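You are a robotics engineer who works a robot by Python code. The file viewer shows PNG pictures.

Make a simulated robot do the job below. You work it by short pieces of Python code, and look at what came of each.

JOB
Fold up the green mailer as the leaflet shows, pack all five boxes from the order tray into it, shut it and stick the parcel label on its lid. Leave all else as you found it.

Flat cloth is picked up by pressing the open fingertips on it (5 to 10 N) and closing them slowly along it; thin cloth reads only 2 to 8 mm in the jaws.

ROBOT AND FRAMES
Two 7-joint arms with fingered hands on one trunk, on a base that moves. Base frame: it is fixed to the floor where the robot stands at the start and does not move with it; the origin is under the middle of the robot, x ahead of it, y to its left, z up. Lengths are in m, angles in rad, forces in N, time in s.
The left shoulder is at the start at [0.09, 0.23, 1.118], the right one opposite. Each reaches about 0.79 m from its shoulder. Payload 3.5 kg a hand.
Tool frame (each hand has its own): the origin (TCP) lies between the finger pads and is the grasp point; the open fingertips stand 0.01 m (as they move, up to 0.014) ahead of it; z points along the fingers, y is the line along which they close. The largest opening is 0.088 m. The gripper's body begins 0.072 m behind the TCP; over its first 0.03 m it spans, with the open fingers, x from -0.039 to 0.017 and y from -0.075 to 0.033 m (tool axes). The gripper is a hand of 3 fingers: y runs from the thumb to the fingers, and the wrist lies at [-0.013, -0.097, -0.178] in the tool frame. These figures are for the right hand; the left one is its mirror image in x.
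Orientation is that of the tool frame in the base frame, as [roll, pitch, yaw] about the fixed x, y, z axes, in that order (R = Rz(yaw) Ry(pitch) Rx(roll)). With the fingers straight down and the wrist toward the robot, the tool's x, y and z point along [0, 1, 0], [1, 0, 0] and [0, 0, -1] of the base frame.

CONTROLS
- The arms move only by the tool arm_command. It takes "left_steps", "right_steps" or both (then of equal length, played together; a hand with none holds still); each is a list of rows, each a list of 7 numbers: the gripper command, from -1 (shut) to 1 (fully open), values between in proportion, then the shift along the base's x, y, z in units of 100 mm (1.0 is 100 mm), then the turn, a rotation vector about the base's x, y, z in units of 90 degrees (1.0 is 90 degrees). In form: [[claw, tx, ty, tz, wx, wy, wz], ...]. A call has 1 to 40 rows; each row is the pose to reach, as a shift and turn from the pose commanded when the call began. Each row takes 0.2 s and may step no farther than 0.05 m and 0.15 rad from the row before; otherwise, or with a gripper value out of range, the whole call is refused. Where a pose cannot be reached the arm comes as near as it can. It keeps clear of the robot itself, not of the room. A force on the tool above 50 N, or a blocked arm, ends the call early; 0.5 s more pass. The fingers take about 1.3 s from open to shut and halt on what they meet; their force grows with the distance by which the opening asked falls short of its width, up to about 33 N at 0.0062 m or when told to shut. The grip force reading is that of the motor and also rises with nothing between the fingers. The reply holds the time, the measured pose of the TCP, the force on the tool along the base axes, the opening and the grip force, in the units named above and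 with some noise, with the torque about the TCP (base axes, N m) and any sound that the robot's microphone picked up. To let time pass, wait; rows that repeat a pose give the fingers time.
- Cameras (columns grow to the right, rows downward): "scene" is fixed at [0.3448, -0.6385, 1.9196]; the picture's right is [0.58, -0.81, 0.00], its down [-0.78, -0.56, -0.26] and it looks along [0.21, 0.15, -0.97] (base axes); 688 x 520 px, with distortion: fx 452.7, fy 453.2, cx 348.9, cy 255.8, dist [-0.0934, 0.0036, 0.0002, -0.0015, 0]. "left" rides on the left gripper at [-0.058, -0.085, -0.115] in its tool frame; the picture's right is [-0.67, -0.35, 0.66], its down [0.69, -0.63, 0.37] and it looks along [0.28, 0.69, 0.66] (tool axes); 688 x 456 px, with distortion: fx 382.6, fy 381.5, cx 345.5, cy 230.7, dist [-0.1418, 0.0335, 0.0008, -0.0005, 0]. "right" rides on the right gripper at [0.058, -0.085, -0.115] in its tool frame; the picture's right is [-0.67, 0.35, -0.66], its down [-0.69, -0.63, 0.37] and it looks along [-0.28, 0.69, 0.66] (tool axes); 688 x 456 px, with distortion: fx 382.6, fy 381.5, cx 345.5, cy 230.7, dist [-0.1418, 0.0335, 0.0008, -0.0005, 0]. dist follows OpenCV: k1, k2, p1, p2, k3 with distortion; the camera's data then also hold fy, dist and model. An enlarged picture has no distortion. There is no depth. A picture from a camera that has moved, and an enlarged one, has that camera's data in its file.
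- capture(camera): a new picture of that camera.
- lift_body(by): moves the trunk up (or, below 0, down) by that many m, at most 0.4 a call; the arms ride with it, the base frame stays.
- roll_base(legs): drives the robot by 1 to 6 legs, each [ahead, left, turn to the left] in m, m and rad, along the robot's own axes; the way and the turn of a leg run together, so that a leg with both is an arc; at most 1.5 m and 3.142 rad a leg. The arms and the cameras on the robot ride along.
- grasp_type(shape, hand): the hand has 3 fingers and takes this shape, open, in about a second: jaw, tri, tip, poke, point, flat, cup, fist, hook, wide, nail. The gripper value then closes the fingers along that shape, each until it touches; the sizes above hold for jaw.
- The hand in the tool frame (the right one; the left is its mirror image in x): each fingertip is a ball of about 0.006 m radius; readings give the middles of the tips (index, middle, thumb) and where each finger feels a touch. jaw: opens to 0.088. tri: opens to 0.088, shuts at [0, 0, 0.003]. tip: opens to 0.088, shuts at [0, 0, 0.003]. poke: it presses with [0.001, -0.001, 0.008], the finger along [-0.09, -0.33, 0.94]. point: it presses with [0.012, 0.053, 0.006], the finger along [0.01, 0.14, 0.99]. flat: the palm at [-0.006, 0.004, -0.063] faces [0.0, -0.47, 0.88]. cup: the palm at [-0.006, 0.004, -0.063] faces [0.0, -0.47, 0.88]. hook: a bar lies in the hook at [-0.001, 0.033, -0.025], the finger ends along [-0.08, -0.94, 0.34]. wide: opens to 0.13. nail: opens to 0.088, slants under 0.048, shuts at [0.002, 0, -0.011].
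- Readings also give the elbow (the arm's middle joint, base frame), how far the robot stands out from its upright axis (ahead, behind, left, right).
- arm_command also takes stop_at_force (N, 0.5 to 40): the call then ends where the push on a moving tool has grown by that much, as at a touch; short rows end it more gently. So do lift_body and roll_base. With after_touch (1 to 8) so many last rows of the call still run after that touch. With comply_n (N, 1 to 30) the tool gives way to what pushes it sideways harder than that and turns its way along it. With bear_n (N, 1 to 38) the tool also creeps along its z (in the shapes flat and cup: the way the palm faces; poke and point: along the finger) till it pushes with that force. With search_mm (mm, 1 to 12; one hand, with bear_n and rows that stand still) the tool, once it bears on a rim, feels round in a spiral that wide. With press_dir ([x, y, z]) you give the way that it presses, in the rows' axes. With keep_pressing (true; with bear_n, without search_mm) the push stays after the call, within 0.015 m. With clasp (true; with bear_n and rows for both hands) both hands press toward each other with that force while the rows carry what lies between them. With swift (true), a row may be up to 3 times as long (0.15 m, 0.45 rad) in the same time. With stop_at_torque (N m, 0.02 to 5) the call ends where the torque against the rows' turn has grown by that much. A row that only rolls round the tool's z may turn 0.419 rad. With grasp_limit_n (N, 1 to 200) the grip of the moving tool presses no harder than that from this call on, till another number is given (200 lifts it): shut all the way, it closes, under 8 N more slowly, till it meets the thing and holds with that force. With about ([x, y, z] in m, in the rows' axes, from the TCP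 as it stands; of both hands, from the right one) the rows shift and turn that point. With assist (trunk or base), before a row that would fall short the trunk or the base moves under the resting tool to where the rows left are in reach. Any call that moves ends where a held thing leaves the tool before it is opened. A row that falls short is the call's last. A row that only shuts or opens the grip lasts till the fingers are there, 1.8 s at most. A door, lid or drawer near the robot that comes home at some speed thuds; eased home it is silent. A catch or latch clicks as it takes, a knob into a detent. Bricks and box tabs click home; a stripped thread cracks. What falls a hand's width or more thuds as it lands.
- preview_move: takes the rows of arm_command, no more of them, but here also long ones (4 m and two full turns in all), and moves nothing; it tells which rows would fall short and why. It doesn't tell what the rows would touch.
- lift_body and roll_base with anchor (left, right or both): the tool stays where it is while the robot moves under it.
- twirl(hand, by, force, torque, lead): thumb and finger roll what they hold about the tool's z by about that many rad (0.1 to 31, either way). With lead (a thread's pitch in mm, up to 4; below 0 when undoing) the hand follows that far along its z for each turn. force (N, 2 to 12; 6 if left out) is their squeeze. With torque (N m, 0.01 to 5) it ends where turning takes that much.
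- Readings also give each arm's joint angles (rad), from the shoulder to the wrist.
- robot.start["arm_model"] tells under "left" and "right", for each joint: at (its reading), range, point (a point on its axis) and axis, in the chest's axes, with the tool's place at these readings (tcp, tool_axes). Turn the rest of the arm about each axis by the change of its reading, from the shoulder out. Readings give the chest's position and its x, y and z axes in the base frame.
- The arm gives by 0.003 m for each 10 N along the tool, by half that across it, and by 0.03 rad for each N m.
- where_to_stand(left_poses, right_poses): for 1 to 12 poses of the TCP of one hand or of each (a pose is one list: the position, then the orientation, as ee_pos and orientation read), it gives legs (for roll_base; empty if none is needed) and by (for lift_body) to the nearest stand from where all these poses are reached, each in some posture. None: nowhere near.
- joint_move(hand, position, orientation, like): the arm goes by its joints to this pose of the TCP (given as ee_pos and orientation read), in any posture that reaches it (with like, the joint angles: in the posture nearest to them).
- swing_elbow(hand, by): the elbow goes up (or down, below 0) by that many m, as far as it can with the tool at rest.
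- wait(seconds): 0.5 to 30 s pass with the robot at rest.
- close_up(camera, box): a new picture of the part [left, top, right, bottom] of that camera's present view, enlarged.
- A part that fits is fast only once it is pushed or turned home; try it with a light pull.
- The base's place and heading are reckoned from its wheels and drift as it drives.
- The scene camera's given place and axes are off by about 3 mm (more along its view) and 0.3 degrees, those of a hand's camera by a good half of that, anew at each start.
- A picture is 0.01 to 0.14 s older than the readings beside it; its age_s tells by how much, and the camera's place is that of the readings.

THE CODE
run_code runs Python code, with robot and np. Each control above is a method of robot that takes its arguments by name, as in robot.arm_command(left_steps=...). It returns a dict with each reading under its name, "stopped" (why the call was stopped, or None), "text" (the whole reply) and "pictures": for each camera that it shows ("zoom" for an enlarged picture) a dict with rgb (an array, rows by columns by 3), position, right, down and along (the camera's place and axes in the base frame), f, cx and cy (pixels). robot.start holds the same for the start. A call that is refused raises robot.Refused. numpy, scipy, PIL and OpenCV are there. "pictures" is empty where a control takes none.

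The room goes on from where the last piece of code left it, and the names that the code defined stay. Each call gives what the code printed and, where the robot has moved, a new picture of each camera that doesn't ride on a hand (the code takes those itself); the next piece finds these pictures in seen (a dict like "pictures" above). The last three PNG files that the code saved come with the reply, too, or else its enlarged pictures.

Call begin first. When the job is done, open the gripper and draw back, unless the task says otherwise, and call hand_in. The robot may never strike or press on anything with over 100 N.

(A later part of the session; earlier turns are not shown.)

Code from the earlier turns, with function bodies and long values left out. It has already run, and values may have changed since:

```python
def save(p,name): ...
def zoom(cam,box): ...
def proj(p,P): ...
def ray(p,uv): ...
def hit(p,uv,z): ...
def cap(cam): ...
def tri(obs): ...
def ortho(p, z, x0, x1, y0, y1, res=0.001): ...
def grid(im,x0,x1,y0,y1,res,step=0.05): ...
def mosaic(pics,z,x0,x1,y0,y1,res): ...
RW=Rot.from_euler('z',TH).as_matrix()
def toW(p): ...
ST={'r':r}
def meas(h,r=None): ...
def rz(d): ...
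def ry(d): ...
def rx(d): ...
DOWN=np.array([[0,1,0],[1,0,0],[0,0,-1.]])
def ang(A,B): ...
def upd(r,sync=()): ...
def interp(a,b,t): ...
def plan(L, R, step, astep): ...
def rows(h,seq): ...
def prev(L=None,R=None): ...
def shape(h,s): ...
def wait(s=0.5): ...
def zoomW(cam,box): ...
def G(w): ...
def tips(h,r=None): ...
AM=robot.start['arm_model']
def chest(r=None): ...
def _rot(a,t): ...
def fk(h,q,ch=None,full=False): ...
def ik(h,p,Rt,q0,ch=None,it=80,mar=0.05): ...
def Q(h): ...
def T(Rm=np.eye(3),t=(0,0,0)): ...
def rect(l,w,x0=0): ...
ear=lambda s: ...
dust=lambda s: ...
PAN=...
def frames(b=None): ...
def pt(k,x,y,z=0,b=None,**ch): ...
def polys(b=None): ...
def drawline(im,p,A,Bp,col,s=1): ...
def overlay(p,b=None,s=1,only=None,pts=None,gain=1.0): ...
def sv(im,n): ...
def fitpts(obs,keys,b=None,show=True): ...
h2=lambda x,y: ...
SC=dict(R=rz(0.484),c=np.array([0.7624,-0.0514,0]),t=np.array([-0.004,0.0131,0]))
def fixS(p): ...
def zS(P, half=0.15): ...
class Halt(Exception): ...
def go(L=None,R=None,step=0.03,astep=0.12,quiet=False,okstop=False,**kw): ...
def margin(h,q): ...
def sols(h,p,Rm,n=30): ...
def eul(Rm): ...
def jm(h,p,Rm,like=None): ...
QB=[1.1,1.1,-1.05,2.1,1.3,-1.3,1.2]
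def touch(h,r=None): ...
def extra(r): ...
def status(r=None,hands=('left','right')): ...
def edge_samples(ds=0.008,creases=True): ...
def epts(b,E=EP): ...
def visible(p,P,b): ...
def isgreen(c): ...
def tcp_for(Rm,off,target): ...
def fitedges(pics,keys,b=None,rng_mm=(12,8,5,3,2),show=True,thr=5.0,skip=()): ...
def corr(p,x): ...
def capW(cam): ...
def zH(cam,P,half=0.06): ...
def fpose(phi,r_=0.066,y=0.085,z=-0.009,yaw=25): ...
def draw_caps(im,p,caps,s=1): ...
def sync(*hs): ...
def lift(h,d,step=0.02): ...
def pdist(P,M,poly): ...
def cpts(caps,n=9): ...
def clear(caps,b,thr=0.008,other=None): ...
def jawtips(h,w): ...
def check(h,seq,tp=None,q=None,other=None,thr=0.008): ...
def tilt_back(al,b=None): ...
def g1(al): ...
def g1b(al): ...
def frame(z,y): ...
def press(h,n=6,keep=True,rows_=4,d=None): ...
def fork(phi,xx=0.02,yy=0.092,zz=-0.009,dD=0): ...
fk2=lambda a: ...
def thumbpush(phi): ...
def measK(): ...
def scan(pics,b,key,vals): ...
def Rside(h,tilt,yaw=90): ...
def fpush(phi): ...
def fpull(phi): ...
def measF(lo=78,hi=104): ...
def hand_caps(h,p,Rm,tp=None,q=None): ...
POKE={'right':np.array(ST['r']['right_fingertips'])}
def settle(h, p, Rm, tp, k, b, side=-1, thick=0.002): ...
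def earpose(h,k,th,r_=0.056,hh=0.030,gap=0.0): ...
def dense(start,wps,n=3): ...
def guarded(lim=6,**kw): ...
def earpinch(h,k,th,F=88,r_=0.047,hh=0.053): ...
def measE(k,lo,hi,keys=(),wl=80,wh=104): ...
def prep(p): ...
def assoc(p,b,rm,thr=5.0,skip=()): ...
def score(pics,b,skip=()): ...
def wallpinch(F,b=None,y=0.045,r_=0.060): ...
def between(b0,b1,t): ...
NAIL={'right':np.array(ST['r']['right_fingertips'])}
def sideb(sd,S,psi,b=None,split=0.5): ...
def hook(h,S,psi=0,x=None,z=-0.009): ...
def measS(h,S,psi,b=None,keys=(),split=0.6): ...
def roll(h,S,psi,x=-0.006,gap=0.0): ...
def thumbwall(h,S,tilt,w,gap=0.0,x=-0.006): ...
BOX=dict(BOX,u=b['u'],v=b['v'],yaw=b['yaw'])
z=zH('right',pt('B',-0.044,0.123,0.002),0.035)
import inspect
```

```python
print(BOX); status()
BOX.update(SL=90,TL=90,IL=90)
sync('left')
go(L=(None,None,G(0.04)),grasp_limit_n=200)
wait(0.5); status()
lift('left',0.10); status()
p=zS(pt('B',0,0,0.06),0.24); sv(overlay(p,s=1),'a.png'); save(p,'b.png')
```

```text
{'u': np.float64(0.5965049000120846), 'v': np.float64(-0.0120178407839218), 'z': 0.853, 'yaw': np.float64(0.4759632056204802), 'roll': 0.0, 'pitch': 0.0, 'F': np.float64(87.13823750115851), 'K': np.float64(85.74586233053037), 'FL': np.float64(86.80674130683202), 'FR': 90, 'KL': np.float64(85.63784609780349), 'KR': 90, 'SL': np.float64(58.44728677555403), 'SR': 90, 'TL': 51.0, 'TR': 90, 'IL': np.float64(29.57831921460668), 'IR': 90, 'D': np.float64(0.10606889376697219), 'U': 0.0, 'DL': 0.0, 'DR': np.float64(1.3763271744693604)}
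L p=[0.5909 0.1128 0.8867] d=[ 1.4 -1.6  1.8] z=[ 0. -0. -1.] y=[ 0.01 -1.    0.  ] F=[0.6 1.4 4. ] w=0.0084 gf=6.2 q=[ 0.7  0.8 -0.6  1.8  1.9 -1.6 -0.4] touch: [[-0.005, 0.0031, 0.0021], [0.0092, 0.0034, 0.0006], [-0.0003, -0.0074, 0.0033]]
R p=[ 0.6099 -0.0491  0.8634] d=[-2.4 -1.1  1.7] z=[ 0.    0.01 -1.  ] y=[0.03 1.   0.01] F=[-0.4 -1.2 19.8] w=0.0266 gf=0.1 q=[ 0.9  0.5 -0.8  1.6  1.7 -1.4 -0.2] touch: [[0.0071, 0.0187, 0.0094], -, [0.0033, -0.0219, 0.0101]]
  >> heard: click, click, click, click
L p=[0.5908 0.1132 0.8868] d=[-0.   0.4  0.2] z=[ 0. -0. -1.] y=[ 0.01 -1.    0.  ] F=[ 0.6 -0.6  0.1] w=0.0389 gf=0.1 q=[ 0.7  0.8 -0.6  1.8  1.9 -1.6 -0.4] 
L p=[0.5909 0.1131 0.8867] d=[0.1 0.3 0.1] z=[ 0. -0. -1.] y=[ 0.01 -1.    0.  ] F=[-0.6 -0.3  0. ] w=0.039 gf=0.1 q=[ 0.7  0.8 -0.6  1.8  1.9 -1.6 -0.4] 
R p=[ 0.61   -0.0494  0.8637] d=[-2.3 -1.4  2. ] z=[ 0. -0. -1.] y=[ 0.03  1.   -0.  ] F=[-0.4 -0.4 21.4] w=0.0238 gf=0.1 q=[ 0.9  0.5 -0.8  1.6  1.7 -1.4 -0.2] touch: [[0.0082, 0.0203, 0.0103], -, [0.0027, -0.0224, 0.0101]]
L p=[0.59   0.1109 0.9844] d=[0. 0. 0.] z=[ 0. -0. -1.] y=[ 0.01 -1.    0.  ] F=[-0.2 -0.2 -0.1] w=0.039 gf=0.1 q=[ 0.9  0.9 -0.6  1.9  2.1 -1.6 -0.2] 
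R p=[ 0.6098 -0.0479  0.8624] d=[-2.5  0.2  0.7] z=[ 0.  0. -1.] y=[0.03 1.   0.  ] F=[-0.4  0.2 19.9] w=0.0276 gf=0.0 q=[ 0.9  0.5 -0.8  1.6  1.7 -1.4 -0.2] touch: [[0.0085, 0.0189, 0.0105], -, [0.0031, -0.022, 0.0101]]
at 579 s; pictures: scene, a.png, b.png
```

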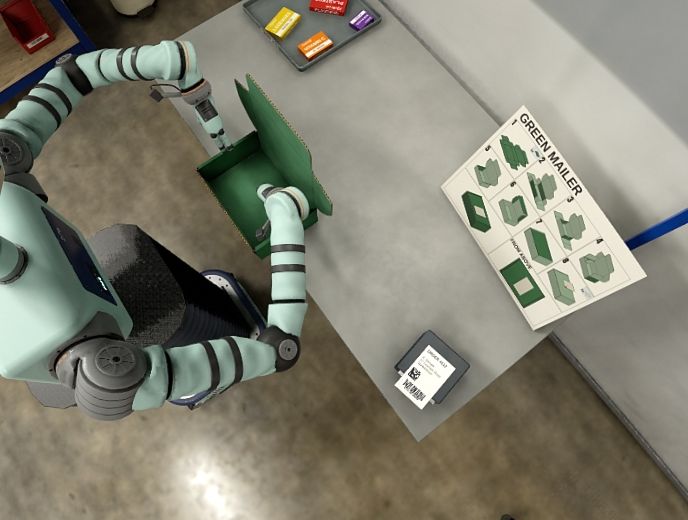

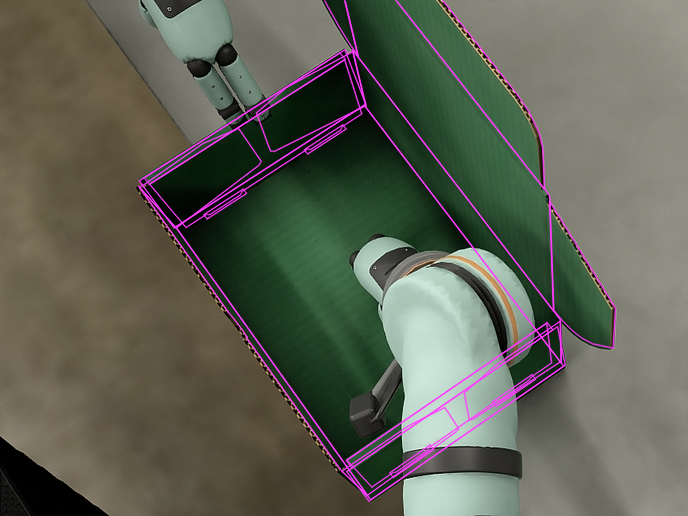

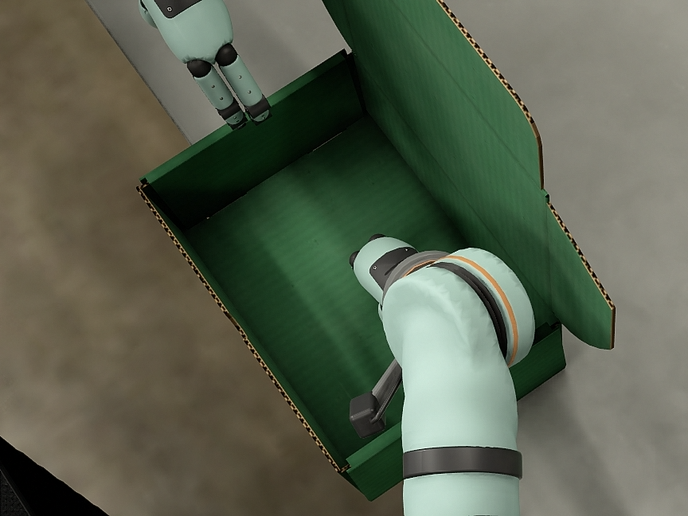

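```python
p=zS(pt('B',0,0.11,0.03),0.11); sv((np.asarray(p['rgb'])*1.8).clip(0,255).astype(np.uint8),'a.png')
p2=capW('left'); sv(overlay(p2,only=[],gain=1.5),'b.png')
p3=capW('right'); sv(overlay(p3,only=[],gain=1.5),'c.png')
```

```text
at 579 s; pictures: a.png, b.png, c.png
```

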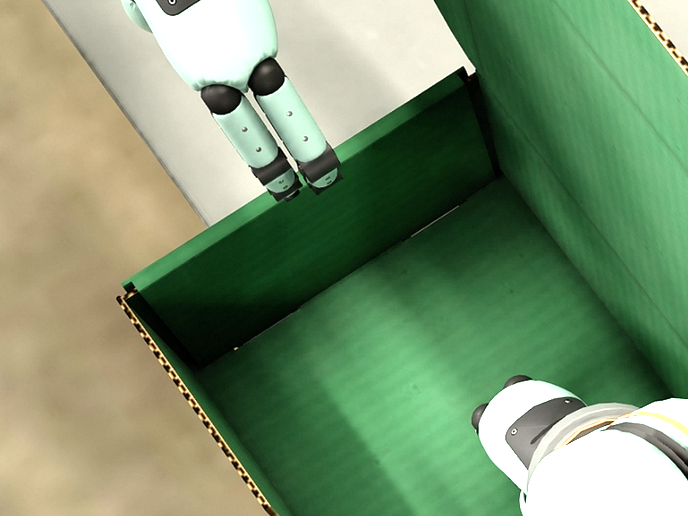

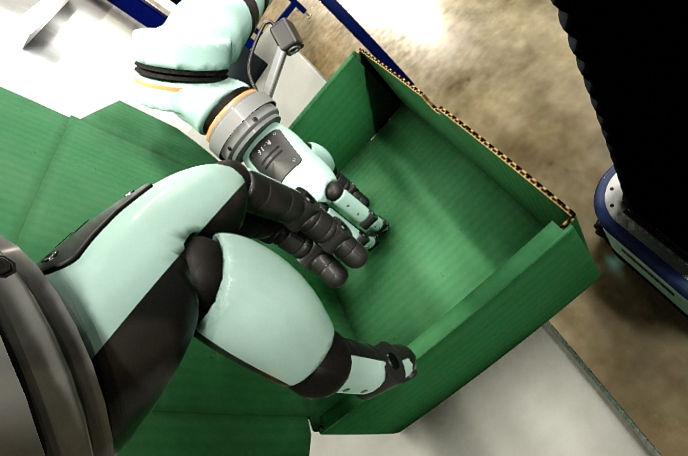

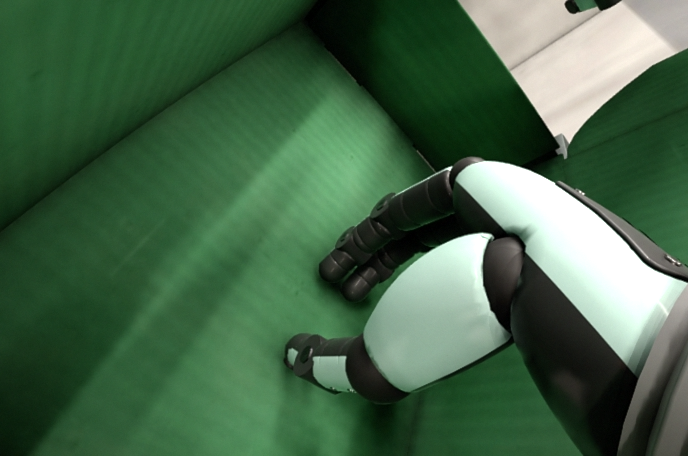

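```python
BOX.update(FL=90,KL=90)
lift('right',0.13); status(hands=('right',))
go(L=((0.56,0.25,1.02),rz(-60)@DOWN,G(0.06)))
P,Rm=wallpinch(88,y=0.03); print(P,Rm)
b=dict(BOX)
check('right',[('above',(P+[0,0,0.07],Rm),b),('at',(P,Rm),b),('end',(P+[0.075,0,0],Rm),dict(b,u=b['u']+0.075))],tp=jawtips('right',0.035))
go(R=(P+[0,0,0.07],Rm,G(0.035)))
p=zS(pt('B',0,0,0.06),0.24); pl=capW('left'); pr=capW('right')
b=fitedges([p,pl,pr],['u','v','yaw','F','K','D','DL','DR','U'])
sv(overlay(p,b),'a.png'); sv(overlay(pl,b),'b.png'); sv(overlay(pr,b),'c.png')
```

```text
R p=[ 0.6094 -0.0494  0.9825] d=[0. 0. 0.] z=[ 0. -0. -1.] y=[ 0.03  1.   -0.  ] F=[-0.6 -0.7  0.1] w=0.0272 gf=0.0 q=[ 1.1  0.6 -0.8  1.7  1.9 -1.5  0. ] 
L p=[0.5608 0.2528 1.0212] d=[0.8 2.8 1.2] z=[ 0.  0. -1.] y=[ 0.5  -0.87  0.  ] F=[ 0.5 -0.9 -0.7] w=0.0605 gf=0.0 q=[ 0.4  1.4 -0.2  2.1  2.2 -1.4 -0. ] 
[ 0.51   -0.0427  0.9149] [[-0.0083  0.9994  0.0349]
 [ 1.      0.0083  0.0003]
 [ 0.      0.0349 -0.9994]]
above [ 0.51  -0.043  0.985] q [ 1.3  0.5 -1.2  2.3  1.7 -2.6  2.9]  {}
at [ 0.51  -0.043  0.915] q [ 1.1  0.4 -1.3  2.2  1.3 -2.5  2.6]  {}
end [ 0.585 -0.043  0.915] q [ 1.1  0.5 -1.2  2.   1.2 -2.1  2.3]  {}
R p=[ 0.5107 -0.0417  0.9858] d=[0.7 1.  0.9] z=[ 0.04  0.   -1.  ] y=[1.   0.01 0.04] F=[0.  0.5 0.9] w=0.0353 gf=0.1 q=[ 1.4  0.5 -1.3  2.3  1.7 -2.4  2.9] 
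{'u': 0.5941, 'v': -0.013, 'yaw': 0.7, 'F': 86.6, 'K': 84.2, 'D': 2.1, 'DL': 1.7, 'DR': 2.6, 'U': -0.2} n 661 med mm 0.66
at 587 s; pictures: scene, a.png, b.png, c.png
```

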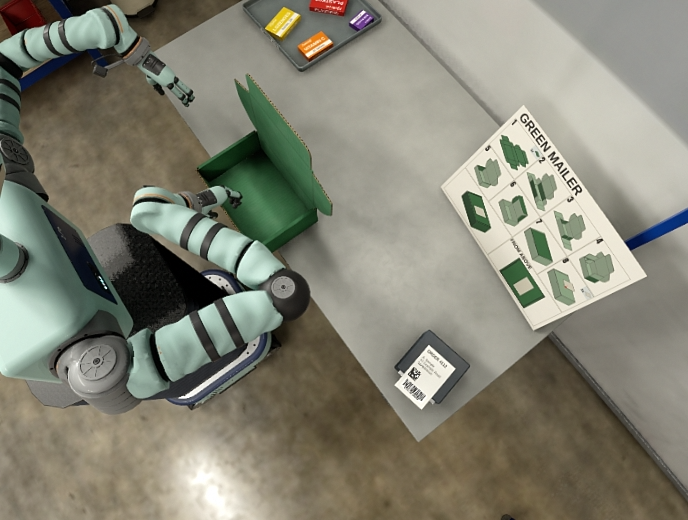

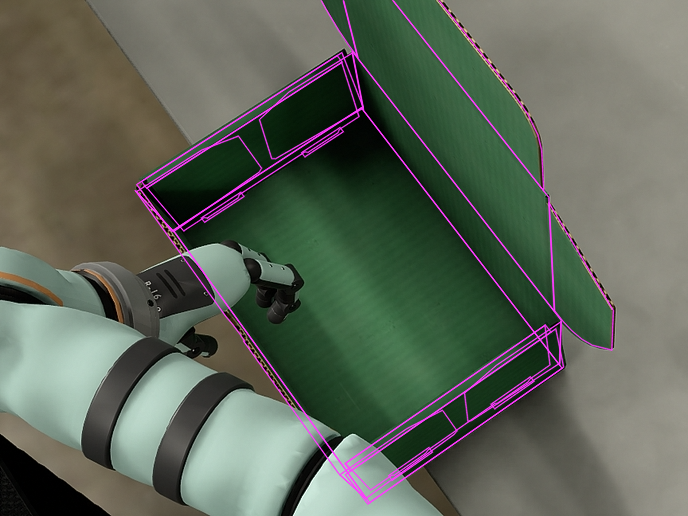

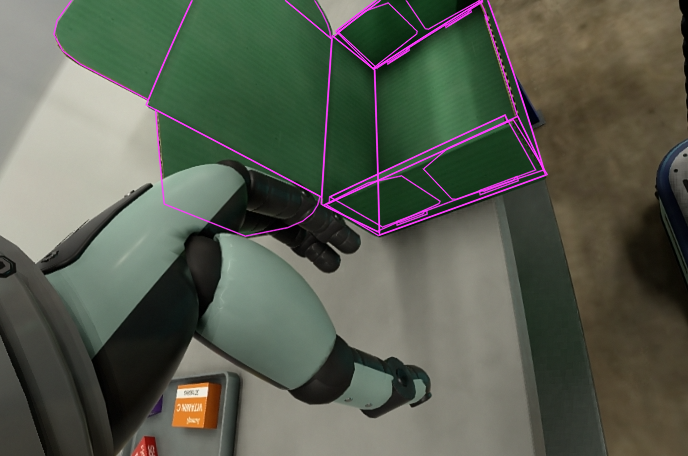

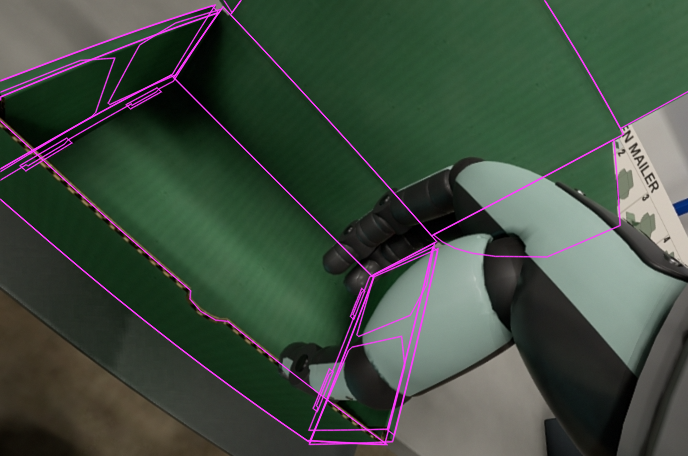

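```python
BOX.update(b)
P,Rm=wallpinch(87,y=0.03,r_=0.055)
guarded(6,R=(P,Rm))
go(R=(None,None,-1),grasp_limit_n=10)
wait(0.5); status(hands=('right',))
guarded(10,R=(P+[0.08,0,0],Rm))
BOX['u']+=0.08
go(R=(None,None,G(0.035)),grasp_limit_n=200)
go(R=(P+[0.08,0,0.09],Rm))
p=zS(pt('B',0,0,0.06),0.24); pl=capW('left'); pr=capW('right')
b=fitedges([p,pl,pr],['u','v','yaw','F','K','D','DL','DR','U'])
sv(overlay(p,b),'a.png')
pt_=zS([1.02,0.38,0.87],0.2); save(pt_,'b.png')
sv(grid(ortho(pt_,0.88,0.85,1.25,0.18,0.6,0.0005)[0],0.85,1.25,0.18,0.6,0.0005),'c.png')
```

```text
R p=[ 0.5075 -0.0403  0.9105] d=[0.6 3.7 0.6] z=[ 0.05  0.   -1.  ] y=[1.   0.01 0.05] F=[ 0.2 -0.4  0.2] w=0.0353 gf=0.0 q=[ 1.2  0.5 -1.4  2.2  1.4 -2.3  2.8] 
R p=[ 0.5075 -0.0403  0.9107] d=[0.6 3.7 0.8] z=[ 0.05  0.   -1.  ] y=[1.   0.01 0.05] F=[ 1.   0.4 -0.1] w=0.0002 gf=9.9 q=[ 1.2  0.5 -1.4  2.2  1.4 -2.3  2.8] touch: [[0.0058, 0.0006, 0.0028], [-0.0089, 0.0008, 0.0028], [-0.0001, -0.0025, 0.0014]]
R p=[ 0.5075 -0.0402  0.9106] d=[0.6 3.8 0.7] z=[ 0.05  0.   -1.  ] y=[1.   0.01 0.05] F=[0.9 1.  0.8] w=0.0002 gf=10.2 q=[ 1.2  0.5 -1.4  2.2  1.4 -2.3  2.8] touch: [[0.0042, -0.0006, 0.0028], [-0.0102, 0.0001, 0.0037], [-0.0002, -0.0036, 0.0022]]
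R p=[ 0.5875 -0.043   0.9093] d=[ 0.6  1.  -0.6] z=[ 0.05  0.   -1.  ] y=[1.   0.01 0.05] F=[-0.9 -0.4  0.9] w=0.0002 gf=10.2 q=[ 1.2  0.5 -1.3  2.   1.2 -2.   2.4] touch: [[0.005, -0.0002, 0.003], [-0.0103, -0.0001, 0.0029], [0.0003, -0.0037, 0.0017]]
R p=[ 0.5876 -0.043   0.9089] d=[ 0.7  1.1 -1. ] z=[ 0.05  0.   -1.  ] y=[1.   0.01 0.05] F=[ 0.  -0.1  0.5] w=0.0335 gf=0.0 q=[ 1.2  0.5 -1.3  2.   1.2 -2.   2.4] 
R p=[ 0.5864 -0.0414  1.0008] d=[-0.5  2.7  0.9] z=[ 0.05  0.   -1.  ] y=[1.   0.01 0.05] F=[ 0.2 -0.4  0.2] w=0.0338 gf=0.0 q=[ 1.4  0.6 -1.2  2.1  1.5 -2.2  2.4] 
{'u': 0.6709, 'v': -0.0128, 'yaw': 1.3, 'F': 86.4, 'K': 87.7, 'D': -3.0, 'DL': -3.7, 'DR': 1.3, 'U': 0.8} n 700 med mm 0.89
at 599 s; pictures: scene, a.png, b.png, c.png
```

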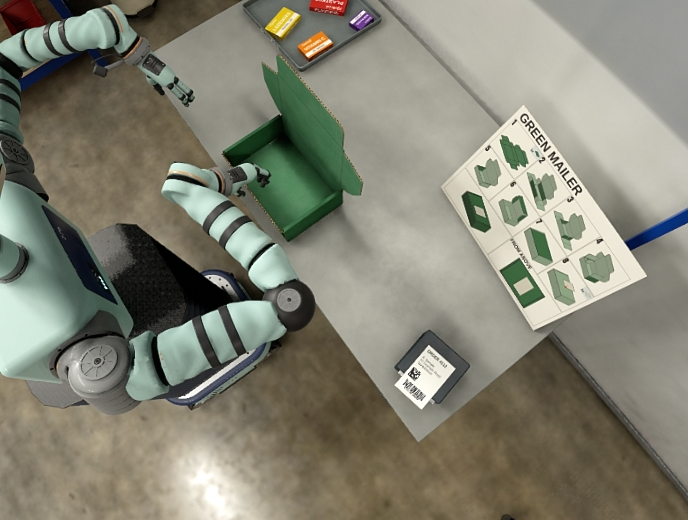

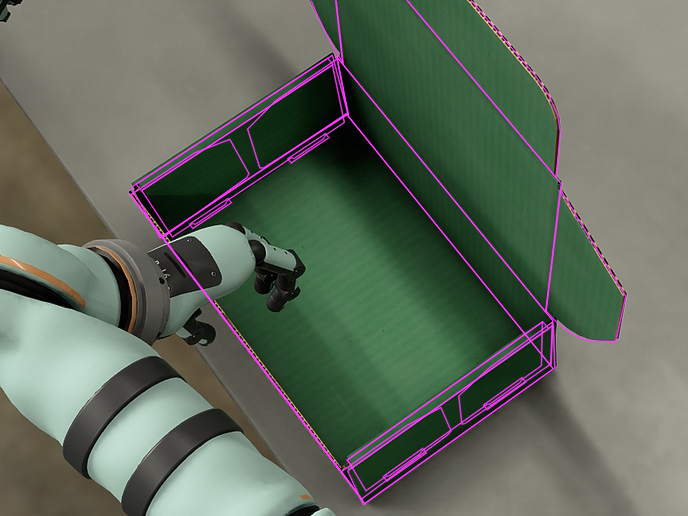

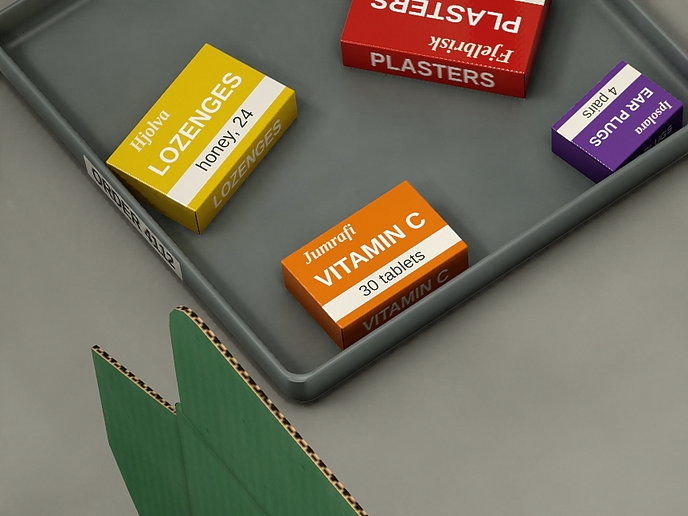

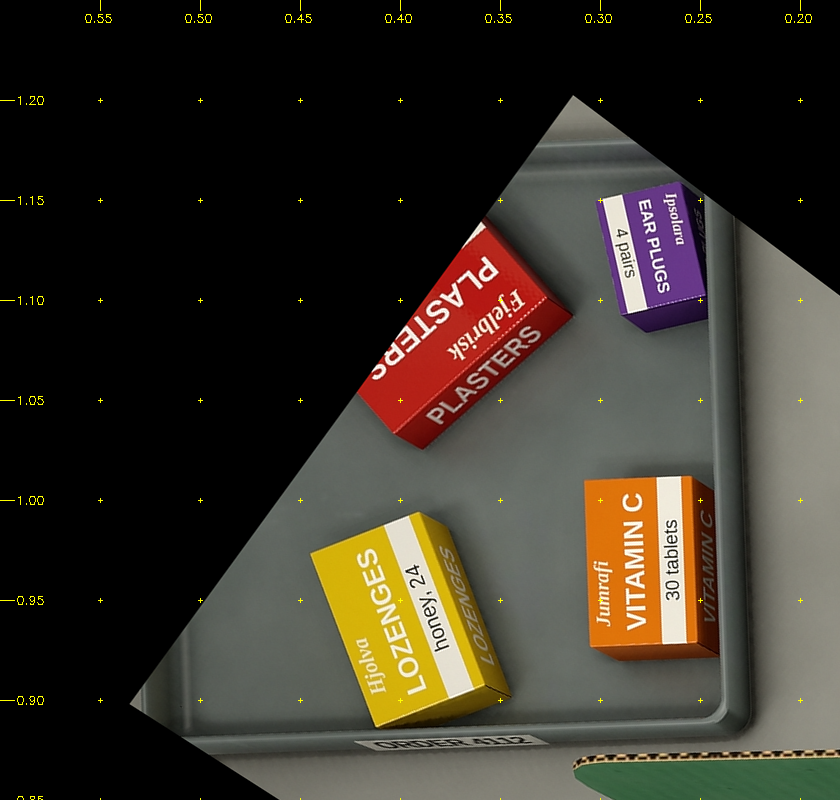

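```python
BOX.update(b)
print(ST['r']['text'])
def poseB(p,Rm): return list(map(float,RW@np.array(p)))+eul(Rm)
for tilt in (0,15,30):
    Rm=ry(-tilt)@DOWN
    r=robot.where_to_stand(left_poses=[poseB((1.125,0.275,0.87),Rm),poseB((1.125,0.275,0.95),Rm)]); print(tilt,r['text'])
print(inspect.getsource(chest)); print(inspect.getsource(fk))
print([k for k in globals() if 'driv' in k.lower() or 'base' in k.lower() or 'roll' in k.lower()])
```

```text
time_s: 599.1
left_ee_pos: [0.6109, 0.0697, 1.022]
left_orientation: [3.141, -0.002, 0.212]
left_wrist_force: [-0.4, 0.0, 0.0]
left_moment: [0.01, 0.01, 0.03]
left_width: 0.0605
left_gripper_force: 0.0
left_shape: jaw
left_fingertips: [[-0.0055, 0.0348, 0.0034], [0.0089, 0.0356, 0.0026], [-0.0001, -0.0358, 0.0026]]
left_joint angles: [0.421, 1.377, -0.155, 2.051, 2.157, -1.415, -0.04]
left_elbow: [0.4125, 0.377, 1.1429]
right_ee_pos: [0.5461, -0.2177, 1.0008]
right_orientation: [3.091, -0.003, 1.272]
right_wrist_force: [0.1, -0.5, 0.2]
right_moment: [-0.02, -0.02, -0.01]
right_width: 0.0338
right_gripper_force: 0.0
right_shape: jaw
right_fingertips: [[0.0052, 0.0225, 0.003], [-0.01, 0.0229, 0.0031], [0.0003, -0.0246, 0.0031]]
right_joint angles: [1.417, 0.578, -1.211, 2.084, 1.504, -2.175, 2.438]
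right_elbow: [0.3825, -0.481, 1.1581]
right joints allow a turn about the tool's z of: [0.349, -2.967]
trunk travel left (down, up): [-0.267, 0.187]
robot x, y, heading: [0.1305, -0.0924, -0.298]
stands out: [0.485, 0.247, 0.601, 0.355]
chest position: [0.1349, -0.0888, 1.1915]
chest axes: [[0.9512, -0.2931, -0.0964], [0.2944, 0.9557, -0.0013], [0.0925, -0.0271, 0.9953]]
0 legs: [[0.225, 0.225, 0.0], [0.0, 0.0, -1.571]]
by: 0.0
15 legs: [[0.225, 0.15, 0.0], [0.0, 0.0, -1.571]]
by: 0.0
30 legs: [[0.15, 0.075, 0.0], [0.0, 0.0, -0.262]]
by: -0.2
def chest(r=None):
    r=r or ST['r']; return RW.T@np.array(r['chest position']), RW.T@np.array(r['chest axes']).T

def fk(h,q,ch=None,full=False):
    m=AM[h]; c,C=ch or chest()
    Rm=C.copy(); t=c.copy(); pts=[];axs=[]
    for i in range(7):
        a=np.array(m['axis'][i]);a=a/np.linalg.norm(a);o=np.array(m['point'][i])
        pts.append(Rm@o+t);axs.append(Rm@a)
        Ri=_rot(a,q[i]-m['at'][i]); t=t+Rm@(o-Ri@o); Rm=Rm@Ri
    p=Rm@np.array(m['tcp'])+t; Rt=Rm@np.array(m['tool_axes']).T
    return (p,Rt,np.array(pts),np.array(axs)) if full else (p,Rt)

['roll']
at 599 s; pictures: scene
```

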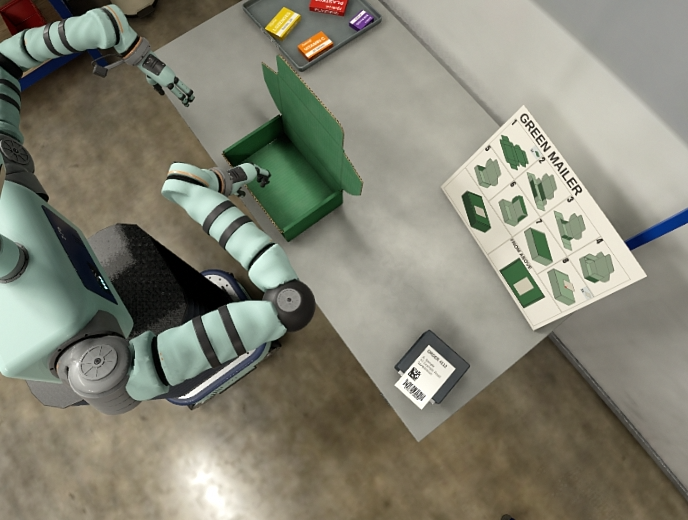

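```python
s=capW('scene')
print(hit(s,[[90,50],[135,12],[40,85],[0,100]],0.0))
print(AM['left']['range'])
go(R=[((0.52,-0.12,1.05),rz(20)@DOWN,G(0.05)),((0.47,-0.33,1.05),rz(45)@DOWN)],L=[None,((0.47,0.40,1.07),rz(-20)@DOWN,1.0)])
pl=capW('left'); pr=capW('right'); save(pl,'a.png'); save(pr,'b.png')
```

```text
[[ 0.381   1.6434 -0.    ]
 [ 0.6935  1.7156  0.    ]
 [ 0.0653  1.6185  0.    ]
 [-0.1546  1.6823  0.    ]]
[[-1.15192, 2.96706], [-0.40143, 2.56563], [-2.56563, 2.56563], [0.03491, 2.51327], [-2.86234, 2.86234], [-2.86234, 2.86234], [-3.00197, 3.00197]]
  >> right hand out of reach, approached as far as the arm can: row 6 (row 6: joint 4, 6 at its end (1 is at the shoulder); short by 0.026 m and 0.052 rad)
L p=[0.5388 0.2891 1.0354] d=[0. 0. 0.] z=[ 0.   -0.01 -1.  ] y=[ 0.64 -0.77  0.  ] F=[0.4 0.7 0.1] w=0.0683 gf=0.1 q=[ 0.1  1.5  0.1  2.1  2.2 -1.3  0. ] 
R p=[ 0.5144 -0.1456  1.0525] d=[0. 0. 0.] z=[-0. -0. -1.] y=[ 0.92  0.39 -0.  ] F=[0.4 0.2 0.1] w=0.0503 gf=0.2 q=[ 0.9  0.6 -0.4  2.5  2.1 -2.8  2.2] 
Traceback (most recent call last):
  File "code104", line 4, in <module>
    go(R=[((0.52,-0.12,1.05),rz(20)@DOWN,G(0.05)),((0.47,-0.33,1.05),rz(45)@DOWN)],L=[None,((0.47,0.40,1.07),rz(-20)@DOWN,1.0)])
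    ~~^^^^^^^^^^^^^^^^^^^^^^^^^^^^^^^^^^^^^^^^^^^^^^^^^^^^^^^^^^^^^^^^^^^^^^^^^^^^^^^^^^^^^^^^^^^^^^^^^^^^^^^^^^^^^^^^^^^^^^^^^^
  File "code16", line 17, in go
    status(); raise Halt(str(r['stopped']))
              ^^^^^^^^^^^^^^^^^^^^^^^^^^^^^
Halt: None
at 602 s; pictures: scene
```

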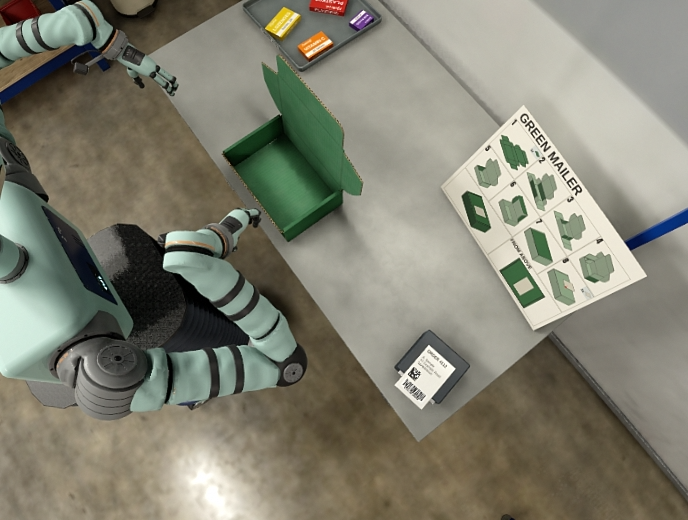

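```python
go(R=[((0.52,-0.17,1.05),rz(60)@DOWN),((0.48,-0.32,1.05),rz(85)@DOWN)],L=[((0.54,0.33,1.07),rz(-50)@DOWN,1.0),((0.50,0.44,1.08),rz(-45)@DOWN,1.0)])
pl=capW('left'); pr=capW('right'); save(pl,'a.png'); save(pr,'b.png')
print(ST['r']['left_elbow'],ST['r']['right_elbow'])
```

```text
L p=[0.4991 0.44   1.0771] d=[-0.9 -0.  -2.9] z=[-0.01  0.01 -1.  ] y=[ 0.71 -0.7  -0.01] F=[-0.  -0.2 -0.5] w=0.0823 gf=0.0 q=[-0.3  1.4  0.7  1.8  2.5 -1.7 -0.2] 
R p=[ 0.4809 -0.3202  1.0484] d=[ 0.9 -0.2 -1.6] z=[ 0.  0. -1.] y=[0.08 1.   0.  ] F=[-0.4 -0.3  0.4] w=0.0503 gf=0.1 q=[ 0.4  1.   0.3  2.2  2.6 -2.3  0.2] 
[0.3112, 0.4175, 1.1582] [0.1215, -0.5925, 1.0394]
at 605 s; pictures: scene, a.png, b.png
```

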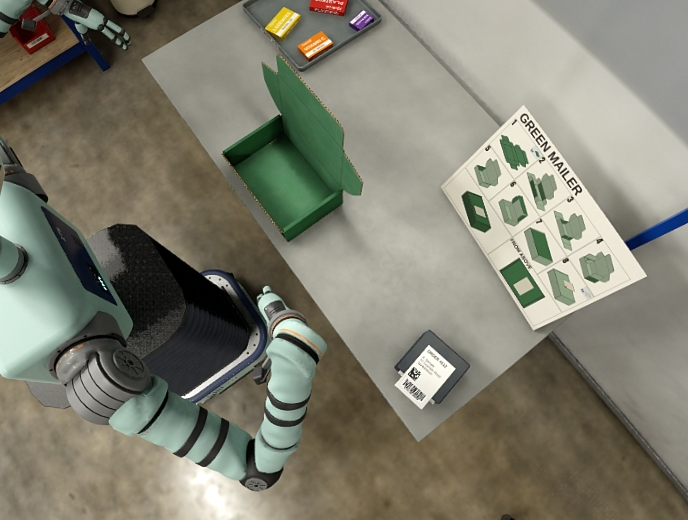

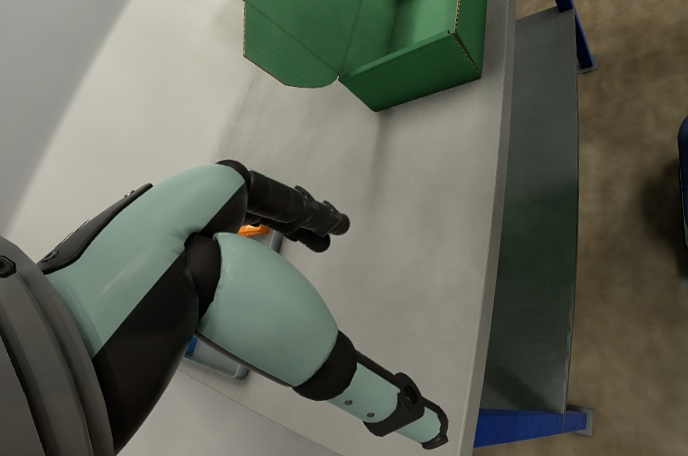

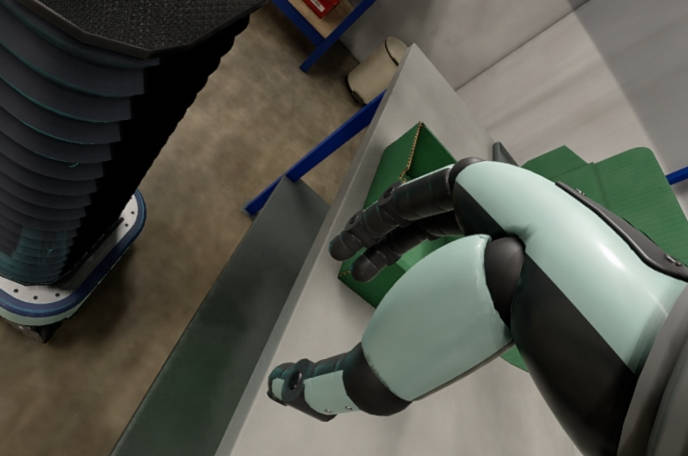

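```python
print(tri([(pl,(565,413)),(pr,(288,177))]))
print(hit(pl,[[592,408],[592,435],[596,68]],0.0), hit(pr,[[243,210]],0.0))
X,_=tri([(pl,(565,413)),(pr,(288,177))])
print(hit(pl,[[577,180],[575,10]],X[2]),hit(pr,[[112,455],[200,305]],X[2]))
s=capW('scene')
for z in (0.15,0.2,0.25):
    print(z,hit(pr,[[135,190],[145,212],[138,238],[100,278],[55,318],[25,322],[0,315]],z)[:,:2].round(3).tolist())
    print(z,hit(s,[[203,270],[222,272],[238,285],[268,330],[268,350],[255,365],[190,405]],z)[:,:2].round(3).tolist())
```

```text
(array([0.5948, 0.5011, 0.2891]), [array([-5.4, -1.2]), array([-2.7, -1.8])])
[[ 0.5783  0.4879  0.    ]
 [ 0.5719  0.5545  0.    ]
 [ 0.5904 -0.627   0.    ]] [[0.5946 0.5061 0.    ]]
[[ 0.5929 -0.0292  0.2891]
 [ 0.5927 -0.6116  0.2891]] [[ 0.6042 -0.3715  0.2891]
 [ 0.5952 -0.0205  0.2891]]
0.15 [[0.293, 0.198], [0.353, 0.163], [0.385, 0.089], [0.379, -0.056], [0.362, -0.189], [0.32, -0.229], [0.274, -0.244]]
0.15 [[0.289, 0.19], [0.348, 0.137], [0.372, 0.054], [0.371, -0.165], [0.328, -0.229], [0.256, -0.247], [-0.03, -0.228]]
0.2 [[0.299, 0.168], [0.356, 0.135], [0.387, 0.065], [0.381, -0.073], [0.364, -0.199], [0.325, -0.237], [0.281, -0.252]]
0.2 [[0.296, 0.171], [0.353, 0.12], [0.377, 0.039], [0.375, -0.175], [0.334, -0.237], [0.264, -0.254], [-0.014, -0.235]]
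0.25 [[0.305, 0.139], [0.359, 0.108], [0.388, 0.041], [0.383, -0.09], [0.367, -0.209], [0.33, -0.246], [0.288, -0.259]]
0.25 [[0.303, 0.152], [0.358, 0.102], [0.381, 0.023], [0.38, -0.184], [0.339, -0.244], [0.271, -0.261], [0.002, -0.242]]
at 605 s; pictures: none, as the robot has not moved
```

```python
def basep():
    x=ST['r']['robot x, y, heading']; p=RW.T@np.array([x[0],x[1],0]); return np.array([p[0],p[1],np.degrees(x[2])+17.7])
def drive(legs,**kw):
    r=upd(robot.roll_base(legs=legs,**kw),sync=('left','right')); print('stopped',r['stopped'],'base',basep()); return r
print(basep())
drive([[0,0.30,0],[0,0,-0.70],[0.09,0.076,0]]); status()
pl=capW('left'); save(pl,'a.png')
print(fk('left',Q('left'),None,True)[2][[1,3,5]])
```

```text
[ 0.1523 -0.0484  0.6259]
stopped None base [  0.27     0.2659 -37.5904]
L p=[0.8407 0.4373 1.0774] d=[0. 0. 0.] z=[-0.    0.01 -1.  ] y=[ 0.12 -0.99 -0.01] F=[ 0.6 -0.6 -0.2] w=0.0823 gf=0.0 q=[-0.3  1.4  0.7  1.8  2.5 -1.7 -0.2] 
R p=[ 0.3574 -0.1498  1.0491] d=[0. 0. 0.] z=[-0.  0. -1.] y=[0.68 0.73 0.  ] F=[ 0.4 -0.1  0.4] w=0.0503 gf=0.1 q=[ 0.4  1.   0.3  2.2  2.6 -2.3  0.2] 
[[0.4441 0.4419 1.1895]
 [0.6164 0.6886 1.1578]
 [0.8416 0.5392 1.2554]]
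at 611 s; pictures: scene, a.png
```

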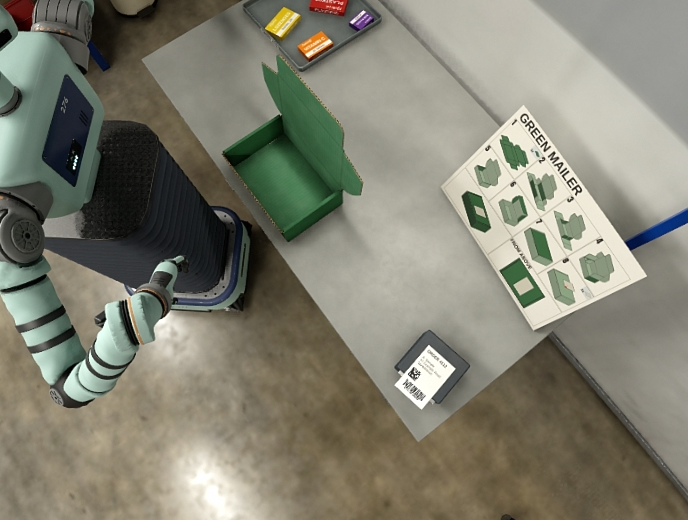

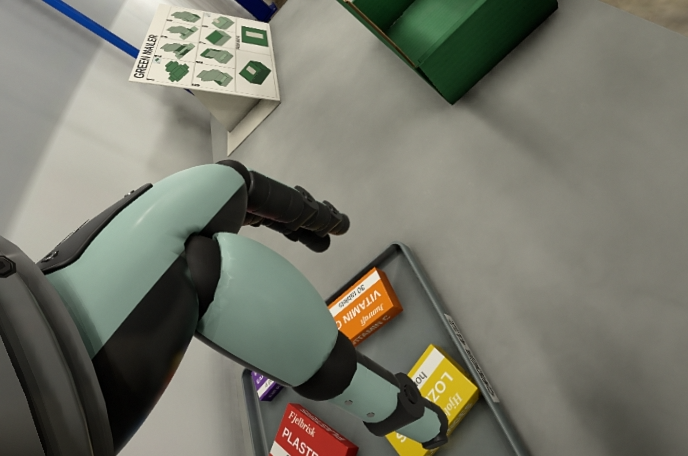

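```python
TP=[]
for P,yw in [((0.95,0.55,1.06),-70),((1.02,0.52,1.06),-45),((0.95,0.50,1.06),-10)]:
    go(L=(P,rz(yw)@DOWN,1.0)); wait(0.5); TP.append(capW('left'))
for p,n in zip(TP,'abc'): sv(overlay(p,only=[],s=2),n+'.png')
```

```text
L p=[0.9522 0.5511 1.0579] d=[ 2.2  1.1 -2.1] z=[-0.  0. -1.] y=[ 0.34 -0.94 -0.  ] F=[0.2 0.2 0. ] w=0.0823 gf=0.0 q=[ 0.   1.5  0.4  1.1  2.5 -1.8 -0.5] 
L p=[1.0222 0.5199 1.0597] d=[ 2.2 -0.1 -0.3] z=[ 0.  0. -1.] y=[ 0.71 -0.71  0.  ] F=[-0.3  0.1  0.7] w=0.0823 gf=0.0 q=[ 0.3  1.5  0.1  1.   2.1 -1.5 -0.2] 
L p=[0.9513 0.4994 1.061 ] d=[ 1.3 -0.6  1. ] z=[ 0.  0. -1.] y=[ 0.98 -0.17  0.  ] F=[-0.1 -0.4 -0.4] w=0.0823 gf=0.1 q=[-0.5  1.6  0.6  1.7  1.7 -1.3  0.9]
at 617 s; pictures: scene, a.png, b.png, c.png
```

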